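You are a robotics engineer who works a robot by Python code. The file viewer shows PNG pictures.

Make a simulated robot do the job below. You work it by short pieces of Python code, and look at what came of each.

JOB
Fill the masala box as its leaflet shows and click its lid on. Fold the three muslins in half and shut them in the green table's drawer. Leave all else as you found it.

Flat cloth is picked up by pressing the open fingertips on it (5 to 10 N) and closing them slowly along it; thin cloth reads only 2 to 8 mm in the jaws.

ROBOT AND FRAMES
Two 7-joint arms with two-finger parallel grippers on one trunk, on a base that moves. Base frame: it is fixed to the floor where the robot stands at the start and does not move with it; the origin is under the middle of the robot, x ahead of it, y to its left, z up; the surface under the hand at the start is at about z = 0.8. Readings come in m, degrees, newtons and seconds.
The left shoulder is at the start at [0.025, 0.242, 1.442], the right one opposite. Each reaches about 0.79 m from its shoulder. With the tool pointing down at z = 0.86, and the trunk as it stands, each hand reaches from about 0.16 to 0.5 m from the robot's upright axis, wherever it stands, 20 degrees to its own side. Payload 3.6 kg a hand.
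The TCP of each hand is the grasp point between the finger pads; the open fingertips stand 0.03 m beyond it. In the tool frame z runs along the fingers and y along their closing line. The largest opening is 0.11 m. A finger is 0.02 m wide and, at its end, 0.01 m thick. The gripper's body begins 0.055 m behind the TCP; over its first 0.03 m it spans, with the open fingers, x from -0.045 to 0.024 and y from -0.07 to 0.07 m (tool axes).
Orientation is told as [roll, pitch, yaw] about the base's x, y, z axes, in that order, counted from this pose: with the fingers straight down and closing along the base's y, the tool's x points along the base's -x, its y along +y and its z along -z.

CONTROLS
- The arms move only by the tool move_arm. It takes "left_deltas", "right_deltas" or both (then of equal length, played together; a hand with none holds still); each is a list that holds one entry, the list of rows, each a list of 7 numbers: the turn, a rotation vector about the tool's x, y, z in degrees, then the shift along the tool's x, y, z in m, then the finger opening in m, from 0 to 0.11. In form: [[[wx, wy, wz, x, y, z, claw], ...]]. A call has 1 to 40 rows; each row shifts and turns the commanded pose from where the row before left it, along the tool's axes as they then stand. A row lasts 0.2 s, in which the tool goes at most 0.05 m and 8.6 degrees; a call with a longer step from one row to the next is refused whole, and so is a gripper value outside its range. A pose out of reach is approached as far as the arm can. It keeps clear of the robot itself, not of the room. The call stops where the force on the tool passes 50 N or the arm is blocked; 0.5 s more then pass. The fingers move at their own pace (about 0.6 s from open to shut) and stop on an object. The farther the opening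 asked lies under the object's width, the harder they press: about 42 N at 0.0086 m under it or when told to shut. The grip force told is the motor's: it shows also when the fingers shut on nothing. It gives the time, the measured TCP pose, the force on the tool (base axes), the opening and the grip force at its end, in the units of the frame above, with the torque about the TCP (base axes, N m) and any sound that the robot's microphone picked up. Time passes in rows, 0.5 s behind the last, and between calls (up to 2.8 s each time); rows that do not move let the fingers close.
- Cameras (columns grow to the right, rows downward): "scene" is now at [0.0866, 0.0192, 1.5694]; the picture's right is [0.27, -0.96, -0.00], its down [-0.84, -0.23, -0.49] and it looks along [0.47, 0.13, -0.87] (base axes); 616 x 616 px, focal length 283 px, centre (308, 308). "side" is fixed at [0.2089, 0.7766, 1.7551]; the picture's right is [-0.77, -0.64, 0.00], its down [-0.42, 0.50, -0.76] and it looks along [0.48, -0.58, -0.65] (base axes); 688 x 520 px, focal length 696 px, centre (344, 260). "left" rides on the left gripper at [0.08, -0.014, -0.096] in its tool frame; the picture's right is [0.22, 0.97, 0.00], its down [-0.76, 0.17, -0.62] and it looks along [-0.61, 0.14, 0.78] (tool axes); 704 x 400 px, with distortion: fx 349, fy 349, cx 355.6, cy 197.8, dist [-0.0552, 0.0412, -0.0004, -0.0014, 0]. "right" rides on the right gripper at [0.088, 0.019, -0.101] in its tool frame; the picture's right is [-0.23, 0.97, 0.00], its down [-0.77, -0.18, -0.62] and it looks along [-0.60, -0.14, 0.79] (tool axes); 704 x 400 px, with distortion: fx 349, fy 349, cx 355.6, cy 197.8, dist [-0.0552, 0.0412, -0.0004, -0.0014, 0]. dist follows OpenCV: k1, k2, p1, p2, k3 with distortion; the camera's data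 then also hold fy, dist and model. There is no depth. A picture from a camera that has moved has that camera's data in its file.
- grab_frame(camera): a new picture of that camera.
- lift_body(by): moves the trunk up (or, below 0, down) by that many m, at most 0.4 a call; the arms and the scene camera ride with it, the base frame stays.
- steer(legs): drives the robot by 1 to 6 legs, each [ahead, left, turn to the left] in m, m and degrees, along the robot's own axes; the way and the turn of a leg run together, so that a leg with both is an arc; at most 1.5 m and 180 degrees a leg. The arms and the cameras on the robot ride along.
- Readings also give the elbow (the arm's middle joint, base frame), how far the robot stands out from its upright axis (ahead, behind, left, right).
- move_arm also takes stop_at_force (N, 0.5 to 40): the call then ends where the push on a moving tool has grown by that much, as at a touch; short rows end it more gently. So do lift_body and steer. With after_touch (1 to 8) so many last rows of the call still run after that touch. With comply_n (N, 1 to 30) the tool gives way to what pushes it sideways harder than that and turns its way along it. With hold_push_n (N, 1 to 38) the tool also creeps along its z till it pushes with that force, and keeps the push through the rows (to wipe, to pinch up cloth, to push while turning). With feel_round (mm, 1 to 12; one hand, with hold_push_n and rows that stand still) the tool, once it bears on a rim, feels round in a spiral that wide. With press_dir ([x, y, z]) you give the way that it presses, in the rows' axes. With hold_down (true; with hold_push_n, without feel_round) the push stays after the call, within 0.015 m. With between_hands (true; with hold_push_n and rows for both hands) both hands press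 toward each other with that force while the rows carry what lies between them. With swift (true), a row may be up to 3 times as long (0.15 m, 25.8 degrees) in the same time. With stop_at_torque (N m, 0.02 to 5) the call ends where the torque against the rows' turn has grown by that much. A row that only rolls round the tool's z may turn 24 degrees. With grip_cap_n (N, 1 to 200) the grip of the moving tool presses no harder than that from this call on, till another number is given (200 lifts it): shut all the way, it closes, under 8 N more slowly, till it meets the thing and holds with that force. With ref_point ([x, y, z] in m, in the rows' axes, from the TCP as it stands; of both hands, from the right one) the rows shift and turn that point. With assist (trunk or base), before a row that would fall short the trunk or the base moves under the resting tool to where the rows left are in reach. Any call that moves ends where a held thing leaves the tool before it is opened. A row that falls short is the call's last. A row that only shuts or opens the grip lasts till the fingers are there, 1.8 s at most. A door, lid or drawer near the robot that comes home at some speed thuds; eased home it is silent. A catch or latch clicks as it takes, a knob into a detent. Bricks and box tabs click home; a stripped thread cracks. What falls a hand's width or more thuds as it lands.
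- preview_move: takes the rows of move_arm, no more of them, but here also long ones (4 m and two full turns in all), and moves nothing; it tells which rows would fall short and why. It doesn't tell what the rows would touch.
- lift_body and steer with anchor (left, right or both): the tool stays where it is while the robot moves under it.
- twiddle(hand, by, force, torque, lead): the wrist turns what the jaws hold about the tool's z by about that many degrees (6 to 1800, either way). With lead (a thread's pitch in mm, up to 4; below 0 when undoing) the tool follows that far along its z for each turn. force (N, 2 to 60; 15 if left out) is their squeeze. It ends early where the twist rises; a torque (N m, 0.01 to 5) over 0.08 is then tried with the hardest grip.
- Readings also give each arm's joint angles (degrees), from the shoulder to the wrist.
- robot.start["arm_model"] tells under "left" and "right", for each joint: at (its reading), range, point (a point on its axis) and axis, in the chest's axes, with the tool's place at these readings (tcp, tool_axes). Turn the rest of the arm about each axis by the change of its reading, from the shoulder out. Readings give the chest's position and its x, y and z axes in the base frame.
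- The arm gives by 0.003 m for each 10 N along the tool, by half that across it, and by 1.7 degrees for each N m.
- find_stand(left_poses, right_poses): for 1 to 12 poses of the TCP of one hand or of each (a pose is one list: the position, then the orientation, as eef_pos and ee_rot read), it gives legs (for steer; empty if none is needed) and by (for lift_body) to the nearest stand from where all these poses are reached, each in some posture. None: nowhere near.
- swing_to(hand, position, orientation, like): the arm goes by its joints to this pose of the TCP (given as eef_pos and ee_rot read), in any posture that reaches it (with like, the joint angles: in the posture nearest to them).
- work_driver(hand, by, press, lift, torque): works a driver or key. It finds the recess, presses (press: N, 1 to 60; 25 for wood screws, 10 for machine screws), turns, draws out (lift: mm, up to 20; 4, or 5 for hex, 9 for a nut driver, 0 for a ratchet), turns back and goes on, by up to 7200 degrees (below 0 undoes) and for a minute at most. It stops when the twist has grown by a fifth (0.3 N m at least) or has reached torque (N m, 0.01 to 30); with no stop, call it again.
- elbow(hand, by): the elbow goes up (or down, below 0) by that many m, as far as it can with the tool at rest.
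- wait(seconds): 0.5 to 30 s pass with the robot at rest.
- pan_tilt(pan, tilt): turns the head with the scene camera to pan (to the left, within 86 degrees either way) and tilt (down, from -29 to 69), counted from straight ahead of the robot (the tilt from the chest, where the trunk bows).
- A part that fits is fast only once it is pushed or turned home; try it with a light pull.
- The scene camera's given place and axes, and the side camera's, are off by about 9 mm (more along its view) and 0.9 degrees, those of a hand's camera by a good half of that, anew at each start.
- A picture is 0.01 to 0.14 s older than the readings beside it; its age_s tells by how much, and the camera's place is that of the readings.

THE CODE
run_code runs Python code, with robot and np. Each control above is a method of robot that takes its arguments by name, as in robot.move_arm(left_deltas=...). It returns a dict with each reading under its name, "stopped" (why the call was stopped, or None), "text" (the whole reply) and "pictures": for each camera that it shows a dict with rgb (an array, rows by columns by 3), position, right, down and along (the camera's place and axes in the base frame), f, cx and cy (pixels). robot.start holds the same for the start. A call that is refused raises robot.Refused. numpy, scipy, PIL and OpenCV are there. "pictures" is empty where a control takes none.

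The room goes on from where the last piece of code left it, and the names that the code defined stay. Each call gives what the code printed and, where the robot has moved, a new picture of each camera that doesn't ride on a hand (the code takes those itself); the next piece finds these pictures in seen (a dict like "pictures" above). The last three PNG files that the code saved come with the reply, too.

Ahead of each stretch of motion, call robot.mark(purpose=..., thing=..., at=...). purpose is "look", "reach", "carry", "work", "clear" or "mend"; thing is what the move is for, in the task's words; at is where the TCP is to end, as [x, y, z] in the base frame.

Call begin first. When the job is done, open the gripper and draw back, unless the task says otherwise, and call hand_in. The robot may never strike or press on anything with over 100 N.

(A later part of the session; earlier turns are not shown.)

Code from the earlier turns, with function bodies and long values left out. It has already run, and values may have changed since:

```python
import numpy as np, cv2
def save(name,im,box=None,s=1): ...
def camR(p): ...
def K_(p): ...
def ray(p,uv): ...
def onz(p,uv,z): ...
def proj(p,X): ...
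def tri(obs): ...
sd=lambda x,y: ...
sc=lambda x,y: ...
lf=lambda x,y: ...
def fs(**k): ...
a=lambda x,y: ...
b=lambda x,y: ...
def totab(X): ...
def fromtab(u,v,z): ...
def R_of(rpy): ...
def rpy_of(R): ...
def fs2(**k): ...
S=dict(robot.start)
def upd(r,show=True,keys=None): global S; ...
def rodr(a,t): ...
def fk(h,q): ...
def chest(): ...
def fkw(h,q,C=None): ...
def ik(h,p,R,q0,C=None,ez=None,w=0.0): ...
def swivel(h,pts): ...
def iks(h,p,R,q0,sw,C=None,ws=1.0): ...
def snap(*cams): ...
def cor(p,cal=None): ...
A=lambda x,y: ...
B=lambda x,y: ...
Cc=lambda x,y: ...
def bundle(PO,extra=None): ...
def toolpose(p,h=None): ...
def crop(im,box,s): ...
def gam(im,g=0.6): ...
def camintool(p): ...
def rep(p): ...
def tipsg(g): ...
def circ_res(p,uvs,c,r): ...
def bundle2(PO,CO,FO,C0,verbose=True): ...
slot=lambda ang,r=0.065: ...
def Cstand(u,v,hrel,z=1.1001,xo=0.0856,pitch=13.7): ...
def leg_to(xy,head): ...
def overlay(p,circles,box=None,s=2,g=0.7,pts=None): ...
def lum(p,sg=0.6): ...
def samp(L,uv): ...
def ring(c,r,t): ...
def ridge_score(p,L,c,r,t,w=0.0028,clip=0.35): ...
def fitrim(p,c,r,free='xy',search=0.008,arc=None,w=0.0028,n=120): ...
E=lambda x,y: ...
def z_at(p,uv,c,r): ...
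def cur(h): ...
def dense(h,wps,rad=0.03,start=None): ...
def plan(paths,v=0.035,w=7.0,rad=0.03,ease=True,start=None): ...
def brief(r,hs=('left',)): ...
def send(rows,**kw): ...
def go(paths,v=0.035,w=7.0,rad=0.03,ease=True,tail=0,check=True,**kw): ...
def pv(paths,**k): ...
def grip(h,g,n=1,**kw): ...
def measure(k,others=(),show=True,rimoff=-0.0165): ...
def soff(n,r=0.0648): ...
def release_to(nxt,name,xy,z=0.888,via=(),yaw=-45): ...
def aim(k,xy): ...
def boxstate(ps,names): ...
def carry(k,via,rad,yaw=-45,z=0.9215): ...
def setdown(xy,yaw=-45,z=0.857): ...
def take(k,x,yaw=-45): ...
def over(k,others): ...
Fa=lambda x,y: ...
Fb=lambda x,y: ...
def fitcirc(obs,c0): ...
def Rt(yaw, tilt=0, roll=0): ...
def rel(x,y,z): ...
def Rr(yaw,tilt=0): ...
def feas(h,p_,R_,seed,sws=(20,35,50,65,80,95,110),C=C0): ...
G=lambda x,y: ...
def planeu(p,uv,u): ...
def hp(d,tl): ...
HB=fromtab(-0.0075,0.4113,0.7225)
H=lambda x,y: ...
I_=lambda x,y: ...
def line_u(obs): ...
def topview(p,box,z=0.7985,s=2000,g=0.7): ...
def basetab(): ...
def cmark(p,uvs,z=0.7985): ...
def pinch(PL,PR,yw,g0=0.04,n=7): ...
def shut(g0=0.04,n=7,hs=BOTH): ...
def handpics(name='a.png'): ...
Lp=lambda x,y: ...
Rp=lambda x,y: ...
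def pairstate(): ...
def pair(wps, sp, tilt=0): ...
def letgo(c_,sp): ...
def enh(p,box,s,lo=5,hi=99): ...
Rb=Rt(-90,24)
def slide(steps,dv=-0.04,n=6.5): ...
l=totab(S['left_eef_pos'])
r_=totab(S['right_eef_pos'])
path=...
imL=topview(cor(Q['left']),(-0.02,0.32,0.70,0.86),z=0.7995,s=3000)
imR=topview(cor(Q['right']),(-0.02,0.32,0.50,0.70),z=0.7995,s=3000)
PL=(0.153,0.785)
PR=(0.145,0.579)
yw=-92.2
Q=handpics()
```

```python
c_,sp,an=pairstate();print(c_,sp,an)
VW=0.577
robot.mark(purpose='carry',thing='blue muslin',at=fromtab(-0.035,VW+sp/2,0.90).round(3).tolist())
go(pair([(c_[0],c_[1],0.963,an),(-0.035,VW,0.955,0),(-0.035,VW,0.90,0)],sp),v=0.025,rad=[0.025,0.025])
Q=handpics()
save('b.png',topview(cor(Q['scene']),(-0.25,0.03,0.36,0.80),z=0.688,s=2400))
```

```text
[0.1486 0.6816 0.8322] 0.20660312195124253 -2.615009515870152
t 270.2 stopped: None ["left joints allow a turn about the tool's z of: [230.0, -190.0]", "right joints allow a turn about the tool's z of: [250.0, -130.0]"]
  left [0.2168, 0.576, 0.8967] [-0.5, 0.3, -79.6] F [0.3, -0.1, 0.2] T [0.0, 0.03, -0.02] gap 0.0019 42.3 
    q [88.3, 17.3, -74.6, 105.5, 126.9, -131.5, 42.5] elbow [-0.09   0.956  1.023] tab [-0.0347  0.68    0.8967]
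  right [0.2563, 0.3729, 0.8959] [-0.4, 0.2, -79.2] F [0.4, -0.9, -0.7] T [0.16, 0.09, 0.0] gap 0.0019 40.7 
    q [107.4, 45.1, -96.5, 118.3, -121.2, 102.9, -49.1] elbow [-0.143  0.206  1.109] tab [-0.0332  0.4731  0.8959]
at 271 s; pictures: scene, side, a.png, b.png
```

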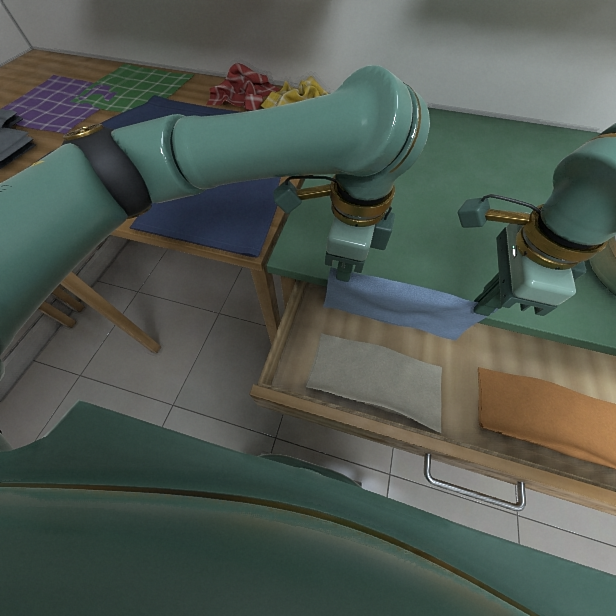

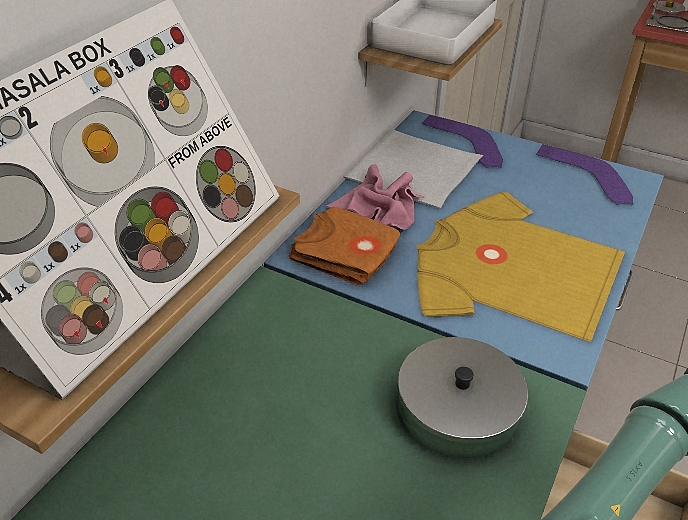

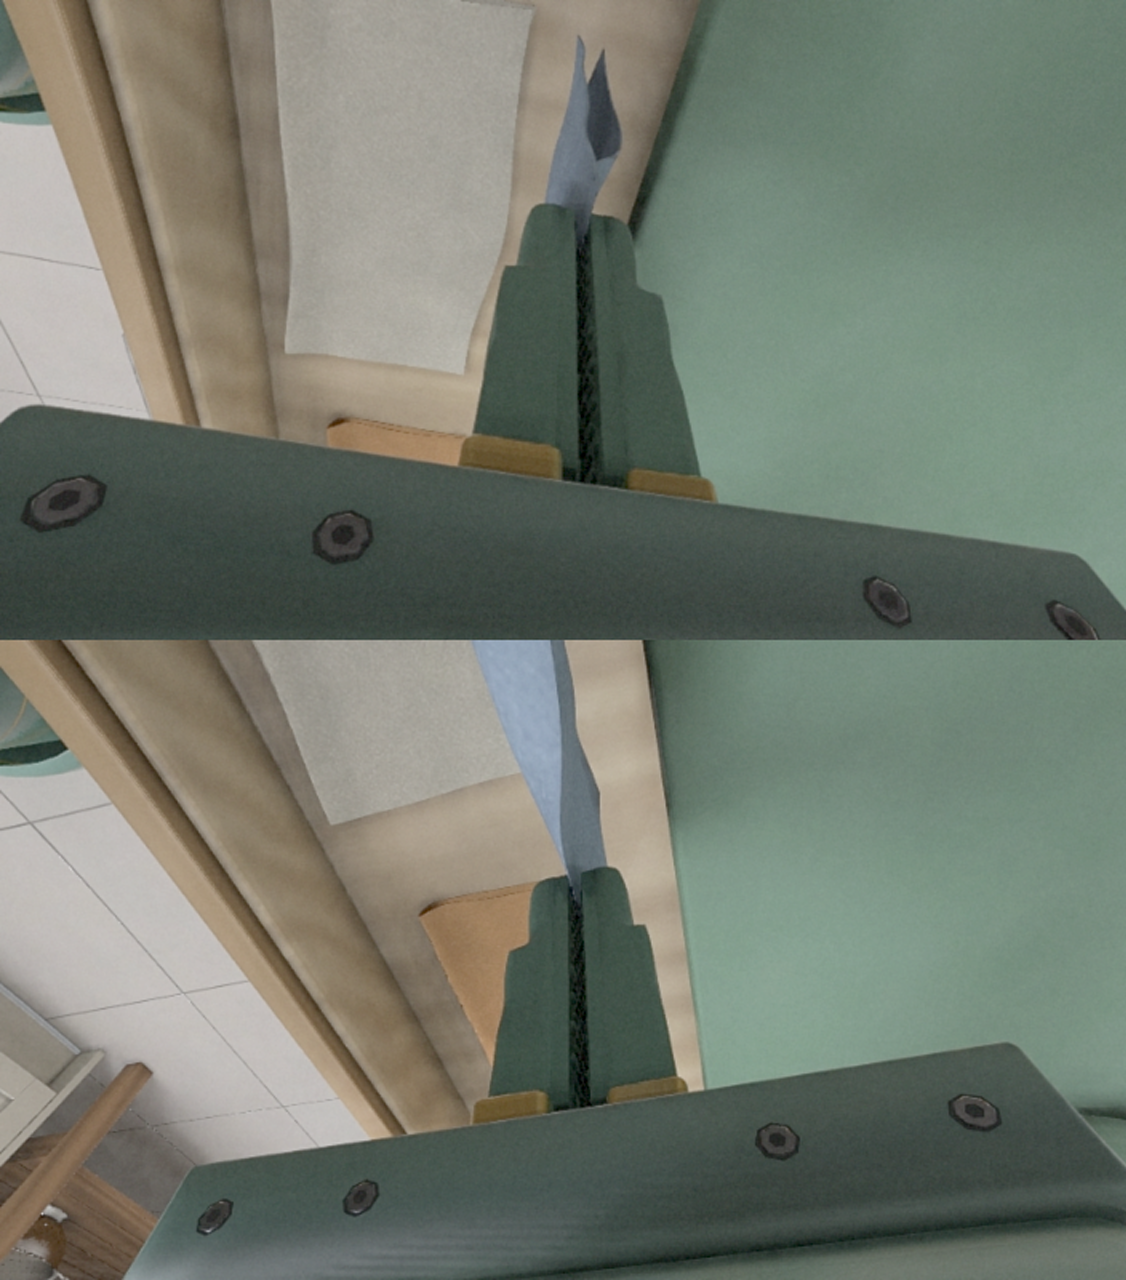

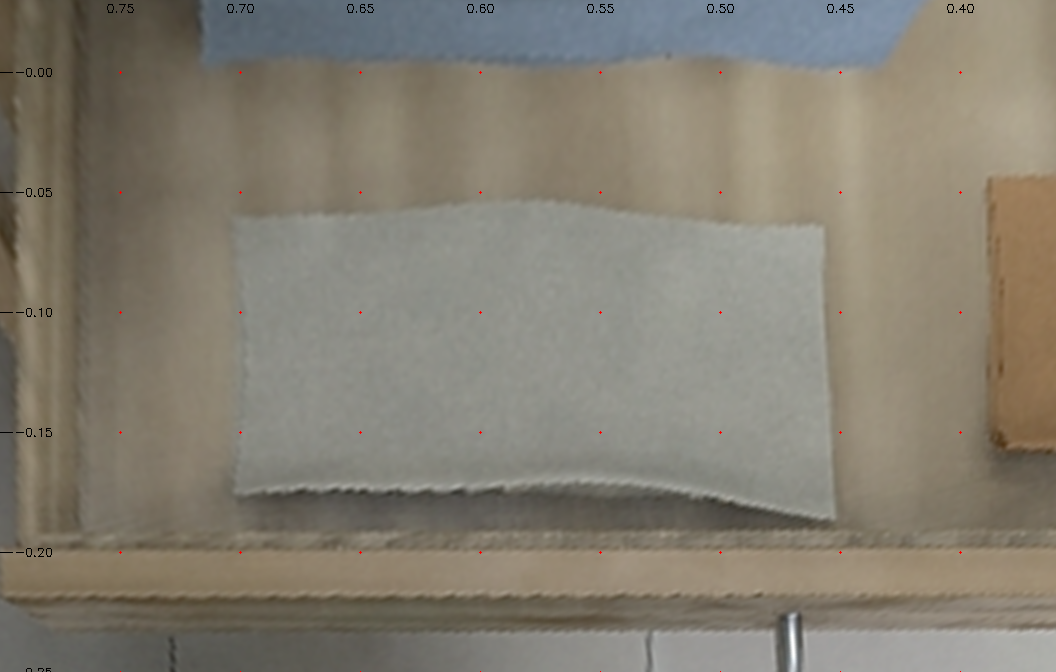

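```python
robot.mark(purpose='work',thing='blue muslin',at=fromtab(-0.148,VW+sp/2,0.731).round(3).tolist())
go(pair([(-0.027,VW,0.846,0),(-0.056,VW,0.817,0),(-0.148,VW,0.732,0)],sp),v=0.016,rad=[0.012,0.012])
Q=handpics()
save('b.png',topview(cor(Q['scene']),(-0.25,0.03,0.36,0.80),z=0.690,s=2400))
```

```text
t 274.7 stopped: None ["left joints allow a turn about the tool's z of: [220.0, -120.0]", "right joints allow a turn about the tool's z of: [210.0, -180.0]"]
  left [0.1058, 0.5548, 0.7316] [0.1, 0.0, -78.9] F [0.5, -0.1, 0.0] T [0.01, 0.06, -0.02] gap 0.0019 41.8 
    q [60.5, 19.6, -83.5, 117.3, 92.7, -123.8, 45.1] elbow [-0.163  0.968  0.892] tab [-0.1477  0.6796  0.7316]
  right [0.1434, 0.3512, 0.7318] [0.2, -0.2, -79.7] F [0.2, -0.6, -0.5] T [0.11, 0.04, 0.01] gap 0.0019 40.7 
    q [84.2, 46.7, -109.2, 131.4, -149.8, 90.0, -24.6] elbow [-0.166  0.198  1.011] tab [-0.1482  0.4725  0.7318]
at 275 s; pictures: scene, side, a.png, b.png
```

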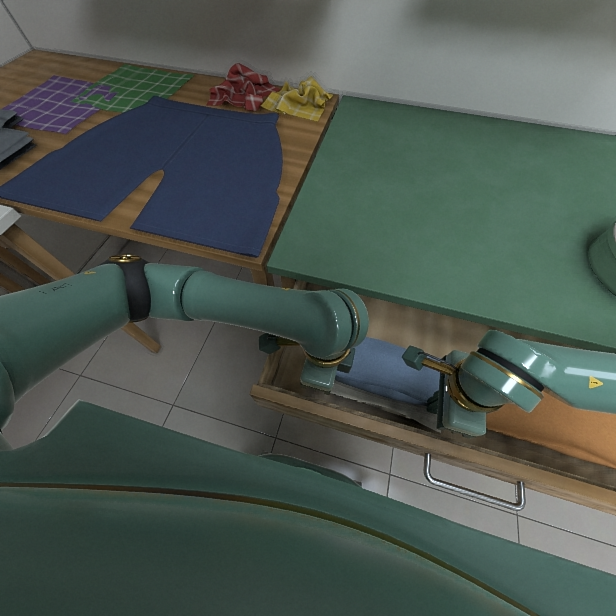

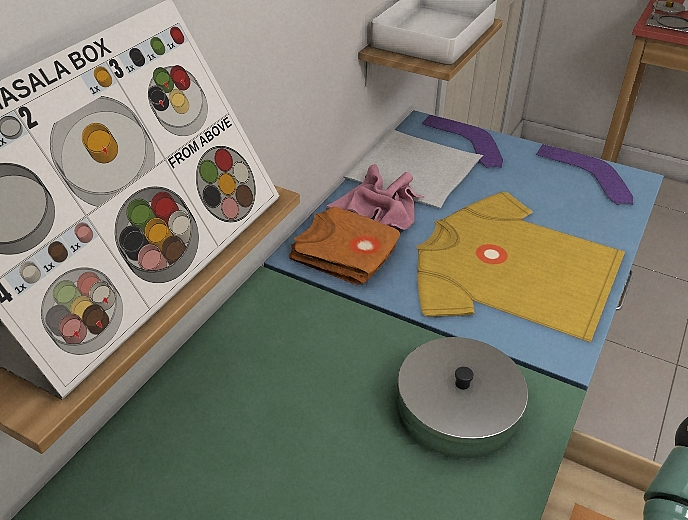

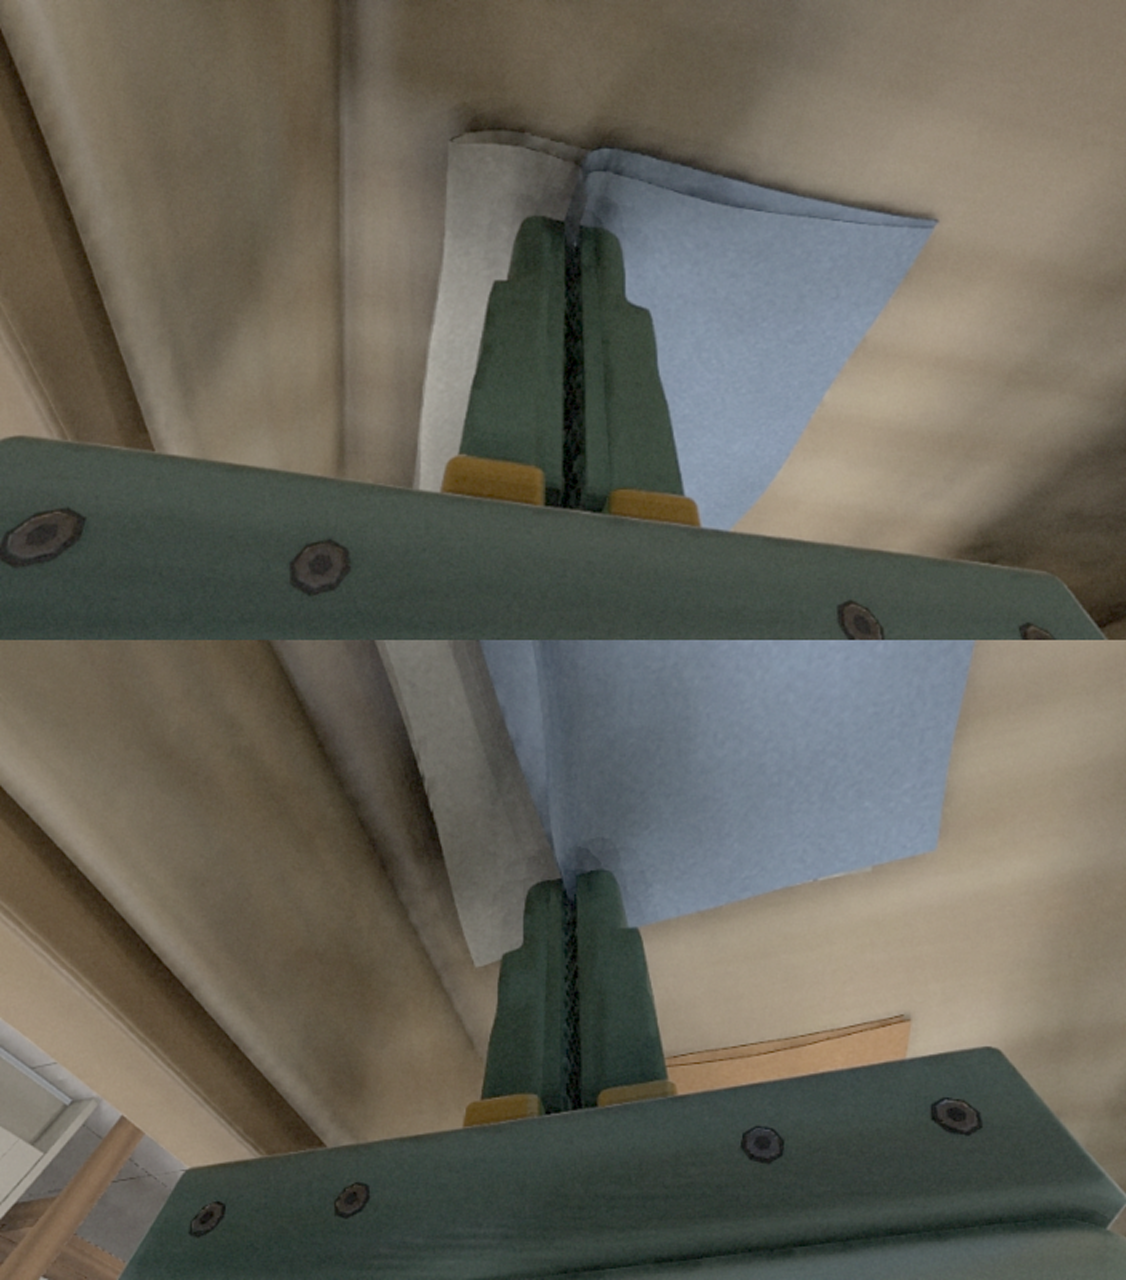

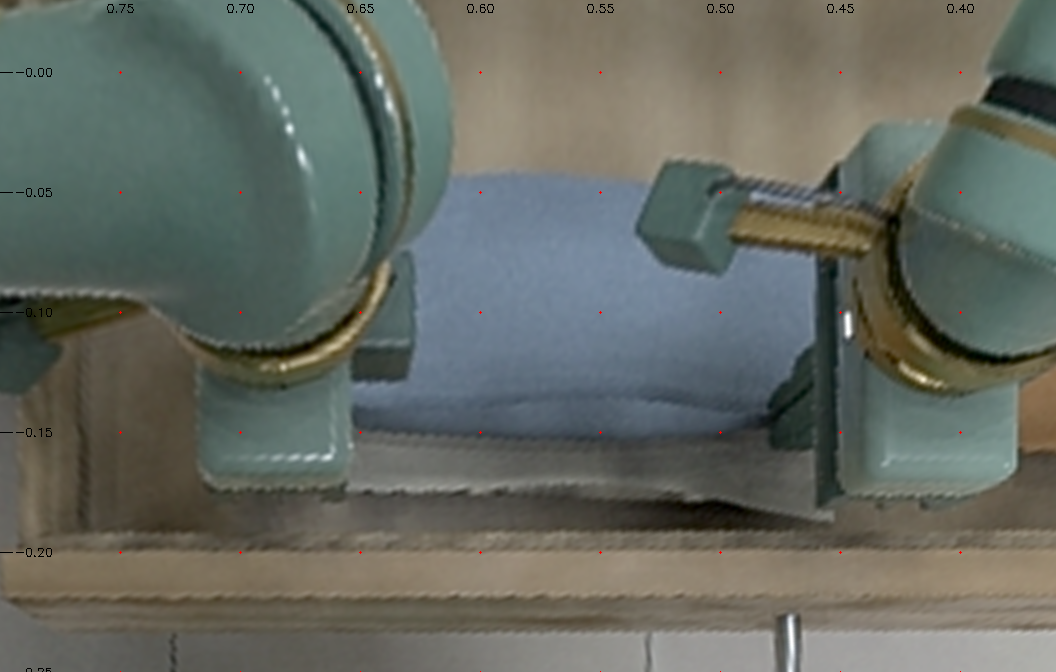

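```python
c_,sp,an=pairstate()
robot.mark(purpose='clear',thing='blue muslin',at=fromtab(-0.14,VW+sp/2,0.80).round(3).tolist())
go(pair([(c_[0]-0.008,c_[1],c_[2]-0.001,0,0.0),(c_[0]-0.012,c_[1],c_[2]-0.001,0,0.012),(c_[0]-0.014,c_[1],c_[2]+0.001,0,0.024)],sp),v=0.004,ease=False,tail=1)
go(pair([(-0.163,c_[1],0.755,0,0.024),(-0.14,c_[1],0.80,0,0.024)],sp),v=0.02,rad=0.01)
Q=handpics()
save('b.png',topview(cor(Q['scene']),(-0.25,0.03,0.36,0.80),z=0.690,s=2400))
```

```text
t 275.9 stopped: None ["left joints allow a turn about the tool's z of: [220.0, -120.0]", "right joints allow a turn about the tool's z of: [210.0, -180.0]"]
  left [0.0923, 0.5515, 0.7323] [0.1, 0.0, -79.5] F [0.6, 0.2, 0.4] T [-0.03, 0.07, -0.01] gap 0.0236 0.1 
    q [60.4, 19.5, -85.1, 119.5, 92.6, -124.5, 47.6] elbow [-0.164  0.967  0.891] tab [-0.1616  0.6788  0.7323]
  right [0.13, 0.3487, 0.7331] [0.1, -0.2, -79.3] F [0.6, -1.0, -0.6] T [0.15, 0.13, 0.01] gap 0.0239 0.0 
    q [83.7, 47.0, -110.1, 133.8, -151.7, 90.9, -23.1] elbow [-0.168  0.197  1.009] tab [-0.1618  0.4725  0.7331]
t 277.7 stopped: None ["left joints allow a turn about the tool's z of: [240.0, -120.0]", "right joints allow a turn about the tool's z of: [220.0, -170.0]"]
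  left [0.1133, 0.5568, 0.8003] [0.2, -0.1, -79.5] F [0.2, 0.0, 0.0] T [0.0, 0.02, 0.0] gap 0.0236 0.1 
    q [72.4, 19.3, -82.8, 122.8, 108.5, -128.0, 54.1] elbow [-0.125  0.965  0.943] tab [-0.14    0.6802  0.8003]
  right [0.1516, 0.3532, 0.7996] [-0.1, 0.3, -79.4] F [0.6, -0.7, -0.5] T [0.11, 0.12, 0.02] gap 0.0239 0.2 
    q [92.8, 49.1, -103.8, 137.0, -140.3, 96.2, -28.3] elbow [-0.163  0.189  1.048] tab [-0.1398  0.473   0.7996]
at 278 s; pictures: scene, side, a.png, b.png
```

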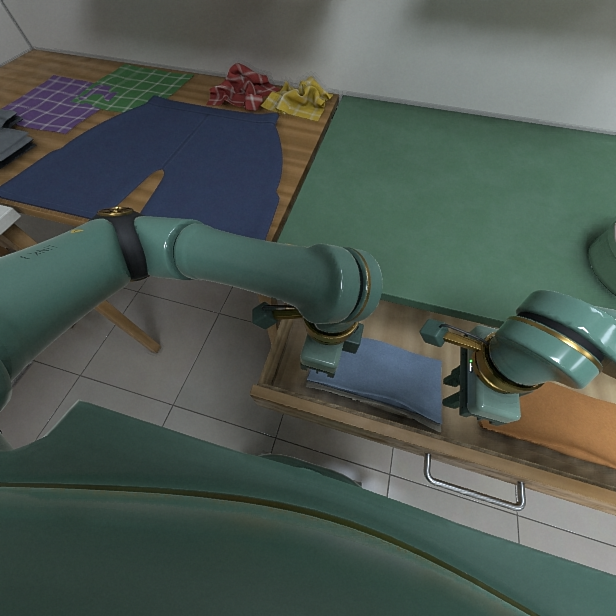

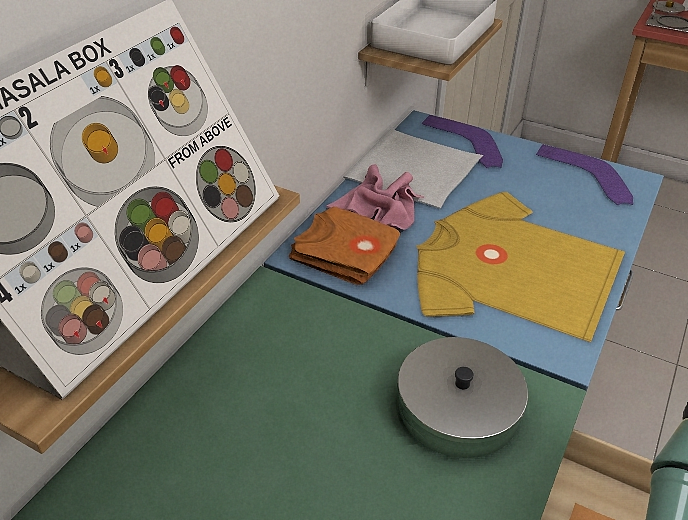

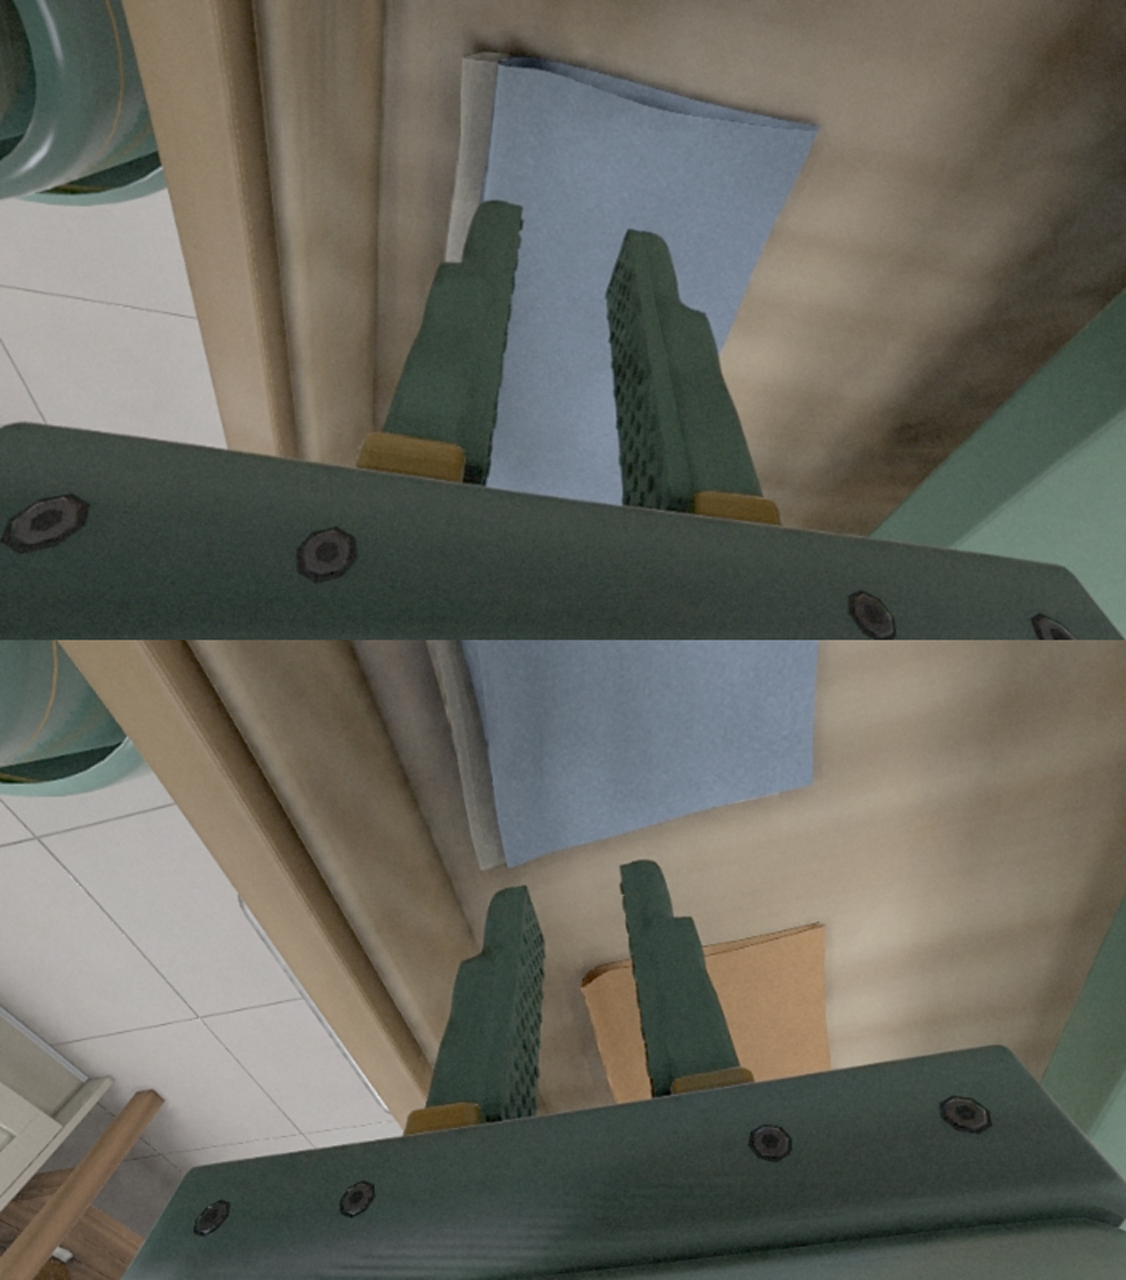

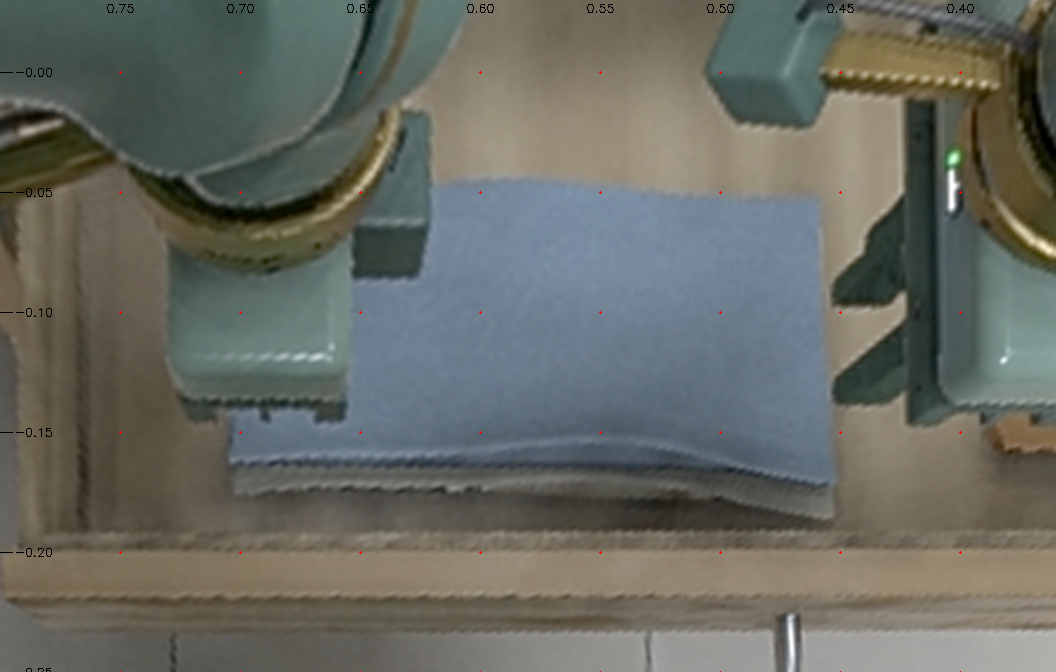

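```python
save('a.png',Q['right']['rgb'][0:200,200:560],None,3.2) if False else None
ims=[]
for z in (0.690,0.700,0.710,0.720):
    row=np.vstack([topview(cor(Q[c]),(-0.21,-0.12,0.44,0.72),z=z,s=2000) for c in ('scene','right','left')])
    cv2.putText(row,'z=%.3f'%z,(440,40),0,0.6,(255,255,0),2);ims.append(row)
save('a.png',np.vstack([np.hstack(ims[:2]),np.hstack(ims[2:])]))
for c in ('scene','right','left'): print(c,totab(cor(Q[c])['position']).round(3))
```

```text
scene [-0.302  0.665  1.228]
right [-0.124  0.554  0.898]
left [-0.157  0.75   0.886]
at 278 s; pictures: a.png
```

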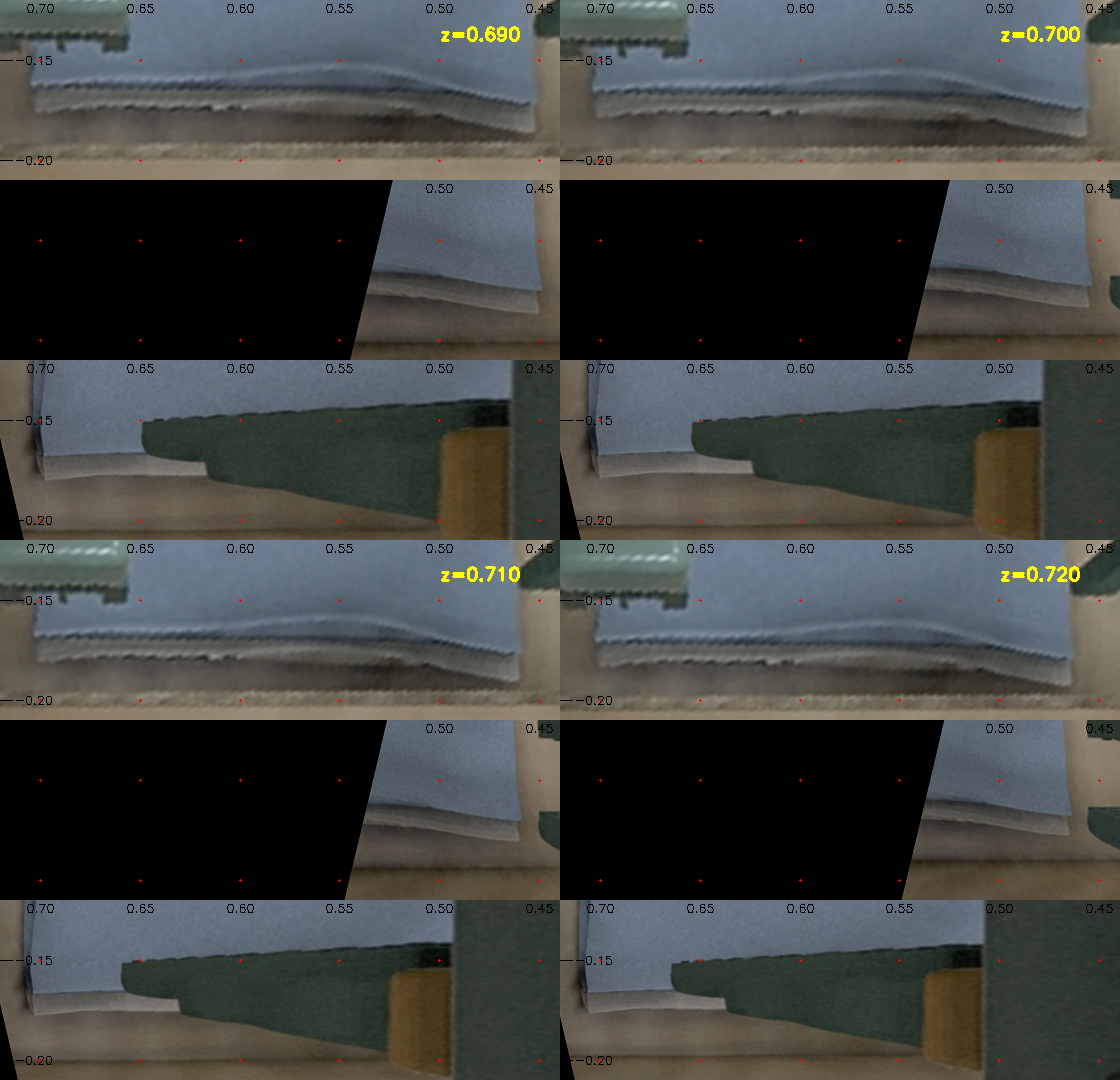

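```python
print(totab(HB))
def tip(u,v,z,tl,yaw=-90,du=0,dv=0):
    R=Rt(yaw,tl);return (fromtab(u+du,v+dv,z)-R[:,2]*0.032,R,0.0)
stroke=[(fromtab(-0.115,0.575,0.775),Rt(-90),0.0),(fromtab(-0.125,0.553,0.733),Rt(-90),0.0),(fromtab(-0.178,0.553,0.731),Rt(-90),0.0),(fromtab(-0.175,0.553,0.83),Rt(-90),0.0)]
ret=[(fromtab(-0.13,0.42,0.85),Rt(-90),0.024),(fromtab(-0.10,0.33,0.92),Rt(-90),0.024)]
pv({'left':stroke,'right':ret})
for du in (0.09,0.13):
  for h,v_,ub in (('left',0.66,-0.233),('left',0.45,-0.273),('right',0.41,-0.273)):
    zz=0.7225 if ub<-0.25 else 0.71
    p=[tip(ub-0.03,v_,0.83,10,du=du),tip(ub-0.02,v_,zz,15,du=du),tip(ub+0.05,v_,zz,25,du=du),tip(ub+0.13,v_,zz,42,du=du),tip(ub+0.2,v_,zz,55,du=du),tip(ub+0.265,v_,zz,60 if ub>-0.25 else 55,du=du)]
    other='right' if h=='left' else 'left'
    po=[(fromtab(-0.05,0.22,0.95),Rt(-90),0.024)] if other=='right' else [(fromtab(-0.1,0.85,0.92),Rt(-90),0.024)]
    print(du,h,v_);
    try: pv({h:p,other:po},v=0.045,w=8)
    except Exception as e: print('ERR',e)
```

```text
[-0.0075  0.4113  0.7225]
Traceback (most recent call last):
  File "code93", line 6, in <module>
    pv({'left':stroke,'right':ret})
    ~~^^^^^^^^^^^^^^^^^^^^^^^^^^^^^
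  File "code21", line 53, in pv
    rows,_=plan(paths,**k);t=robot.preview_move(**{h+'_deltas':[x] for h,x in rows.items()})['text'];print(len(list(rows.values())[0]),t)
           ~~~~^^^^^^^^^^^
  File "code21", line 26, in plan
    cost=np.maximum(cost,np.maximum(c_,np.abs(np.diff(Gd))/0.035))
ValueError: operands could not be broadcast together with shapes (800,) (400,)
at 278 s; pictures: none, as the robot has not moved
```

```python
def lin(h,end,n,R=None,g=0.024):
    a=totab(S[h+'_eef_pos']);return [(fromtab(*(a+(np.array(end)-a)*min(1,f))),R if R is not None else Rt(-90),g) for f in n]
ret=lin('right',(-0.10,0.30,0.90),(0.7,0.85,0.95,1))
pv({'left':stroke,'right':ret})
for du in (0.09,0.13):
  for h,v_,ub in (('left',0.66,-0.233),('left',0.45,-0.273),('right',0.41,-0.273)):
    zz=0.7225 if ub<-0.25 else 0.71
    p=[tip(ub-0.03,v_,0.83,10,du=du),tip(ub-0.02,v_,zz,15,du=du),tip(ub+0.05,v_,zz,25,du=du),tip(ub+0.13,v_,zz,42,du=du),tip(ub+0.2,v_,zz,55,du=du),tip(ub+0.265,v_,zz,60 if ub>-0.25 else 55,du=du)]
    other='right' if h=='left' else 'left'
    po=lin(other,(-0.05,0.22,0.95) if other=='right' else (-0.1,0.85,0.92),(0.95,0.96,0.97,0.98,0.99,1))
    print(du,h,v_);
    try: pv({h:p,other:po},v=0.045,w=8)
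    except Exception as e: print('ERR',e)
```

```text
12 every row is in reach
0.09 left 0.66
17 every row is in reach
0.09 left 0.45
17 left hand would fall short: row 7, 8 (row 7: joint 2 at its end (1 is at the shoulder); short by 0.011 m and 1.0 degrees; no clear posture reaches the last pose from here; it does with the base 0.0 m ahead and -0.1 to the left; it does with the tool turned by [-17.0, -3.0, -25.0] degrees about the base axes; with assist the robot looks for a place from which the rows are in reach)
0.09 right 0.41
15 right hand would fall short: row 3, 4, 5, 9, 10, 11, 12, 13 (row 3: joint 4 at its end (1 is at the shoulder); short by 0.027 m and 2.0 degrees; another posture of the arm reaches the last pose; with assist the robot looks for a place from which the rows are in reach)
0.13 left 0.66
17 every row is in reach
0.13 left 0.45
17 left hand would fall short: row 8, 16, 17 (row 8: joint 2 at its end (1 is at the shoulder); short by 0.03 m and 2.0 degrees; no clear posture reaches the last pose from here; it does with the base 0.0 m ahead and -0.1 to the left; it does with the tool turned by [-17.0, -3.0, -25.0] degrees about the base axes; with assist the robot looks for a place from which the rows are in reach)
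0.13 right 0.41
15 right hand would fall short: row 3, 4, 5, 9, 10, 11, 12, 13 (row 3: joint 4 at its end (1 is at the shoulder); short by 0.013 m and 1.0 degrees; another posture of the arm reaches the last pose; with assist the robot looks for a place from which the rows are in reach)
at 278 s; pictures: scene, side
```

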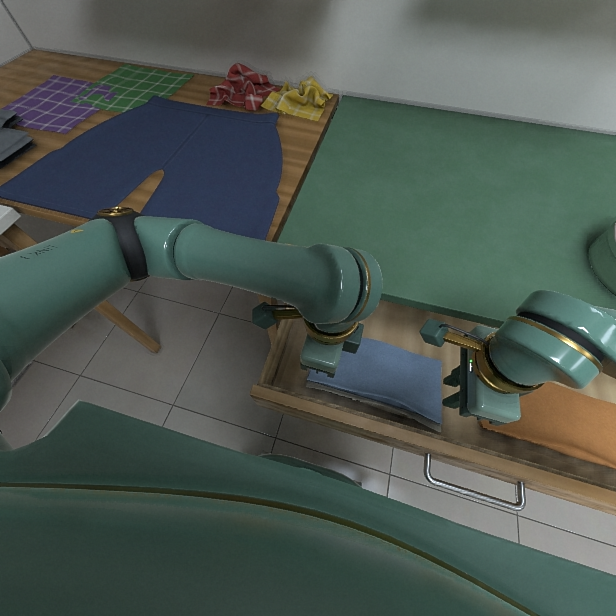

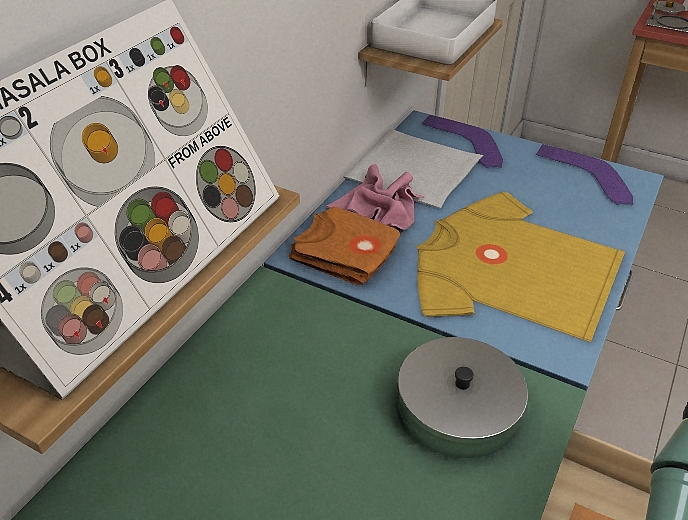

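```python
robot.mark(purpose='reach',thing='blue muslin',at=fromtab(-0.128,0.553,0.734).round(3).tolist())
go({'left':[(fromtab(-0.122,0.60,0.785),Rt(-90),0.0),(fromtab(-0.115,0.553,0.755),Rt(-90),0.0),(fromtab(-0.128,0.553,0.734),Rt(-90),0.0)],
    'right':[(fromtab(-0.12,0.36,0.865),Rt(-90),0.024),(fromtab(-0.105,0.31,0.895),Rt(-90),0.024),(fromtab(-0.10,0.30,0.90),Rt(-90),0.024)]},v=0.035,rad=0.015)
robot.mark(purpose='work',thing='blue muslin',at=fromtab(-0.178,0.553,0.731).round(3).tolist())
go({'left':[(fromtab(-0.16,0.553,0.733),Rt(-90),0.0),(fromtab(-0.178,0.553,0.731),Rt(-90),0.0)]},v=0.008,rad=0.005,stop_at_force=8)
Q=handpics()
save('b.png',topview(cor(Q['scene']),(-0.25,0.03,0.36,0.80),z=0.690,s=2400))
```

```text
t 279.8 stopped: None ["left joints allow a turn about the tool's z of: [210.0, -130.0]", "right joints allow a turn about the tool's z of: [250.0, -100.0]"]
  left [0.1488, 0.4342, 0.7345] [-0.2, -0.3, -79.4] F [0.0, -0.2, 0.4] T [0.02, 0.0, -0.01] gap 0.0 32.0 
    q [62.6, -3.6, -83.0, 92.7, 91.8, -123.1, 42.5] elbow [-0.151  0.841  0.897] tab [-0.1276  0.5531  0.7345]
  right [0.2234, 0.191, 0.9006] [-0.3, -0.1, -79.3] F [0.9, -0.5, -0.5] T [0.09, 0.15, 0.01] gap 0.0239 0.0 
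    q [111.5, 81.4, -99.8, 130.6, -124.2, 106.7, -74.7] elbow [-0.308  0.101  1.103] tab [-0.099   0.3003  0.9006]
t 282.4 stopped: None ["left joints allow a turn about the tool's z of: [220.0, -120.0]"]
  left [0.0988, 0.4246, 0.7305] [0.2, 0.3, -79.4] F [0.1, 0.2, -0.3] T [-0.02, 0.01, -0.01] gap 0.0 32.7 
    q [61.5, -4.0, -88.8, 99.5, 92.4, -124.7, 52.7] elbow [-0.157  0.839  0.891] tab [-0.1785  0.5529  0.7305]
at 282 s; pictures: scene, side, a.png, b.png
```

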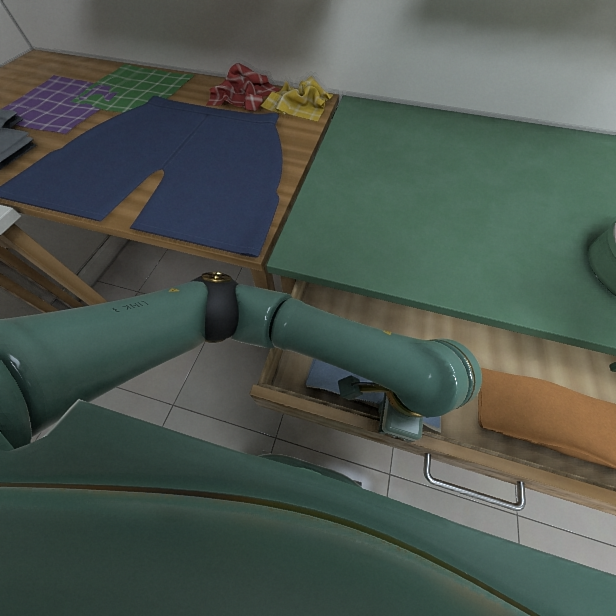

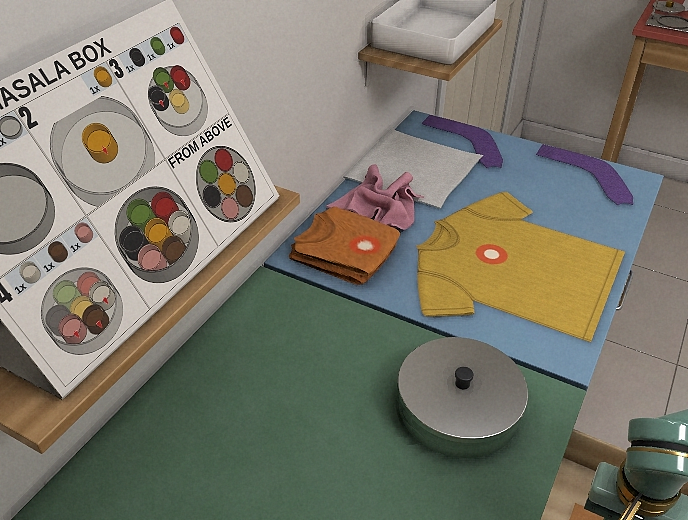

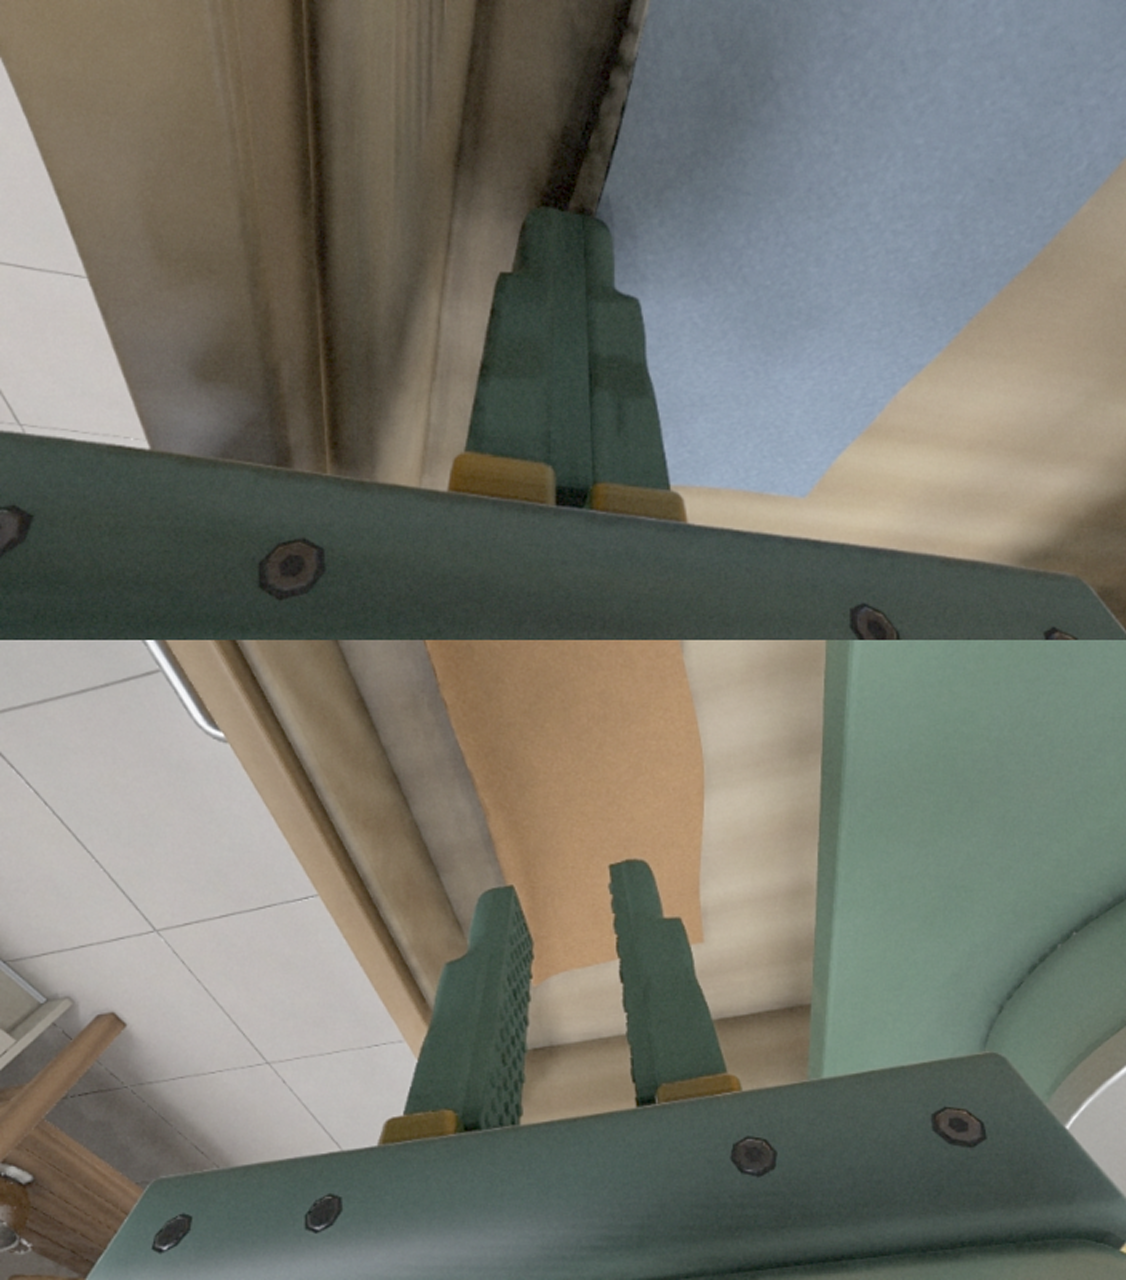

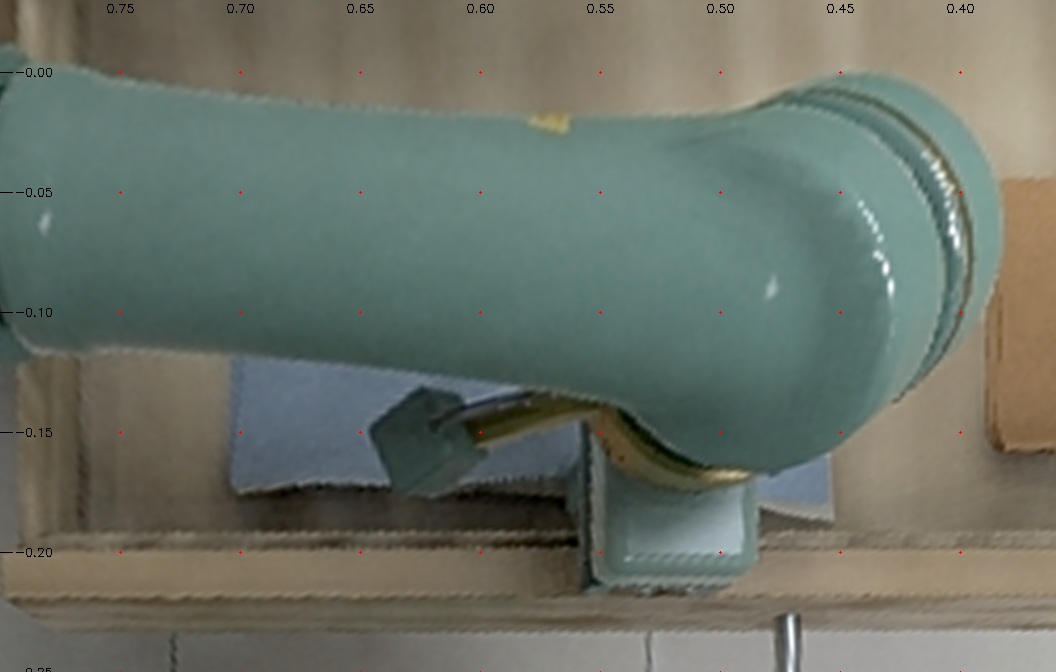

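```python
robot.mark(purpose='clear',thing='blue muslin',at=fromtab(-0.172,0.66,0.835).round(3).tolist())
go({'left':[(fromtab(-0.177,0.553,0.77),Rt(-90),0.0),(fromtab(-0.172,0.66,0.835),Rt(-90,8),0.0)]},v=0.03,rad=0.015)
Q=handpics()
save('b.png',topview(cor(Q['scene']),(-0.25,0.03,0.10,0.80),z=0.690,s=1800))
```

```text
t 284.5 stopped: None ["left joints allow a turn about the tool's z of: [240.0, -40.0]"]
  left [0.0861, 0.5316, 0.8347] [7.9, -0.2, -79.5] F [-0.4, 0.1, -0.1] T [-0.02, -0.05, -0.01] gap 0.0 32.1 
    q [80.7, 12.6, -89.0, 130.6, 110.8, -131.7, 71.9] elbow [-0.1    0.929  0.977] tab [-0.1713  0.6604  0.8347]
at 284 s; pictures: scene, side, a.png, b.png
```

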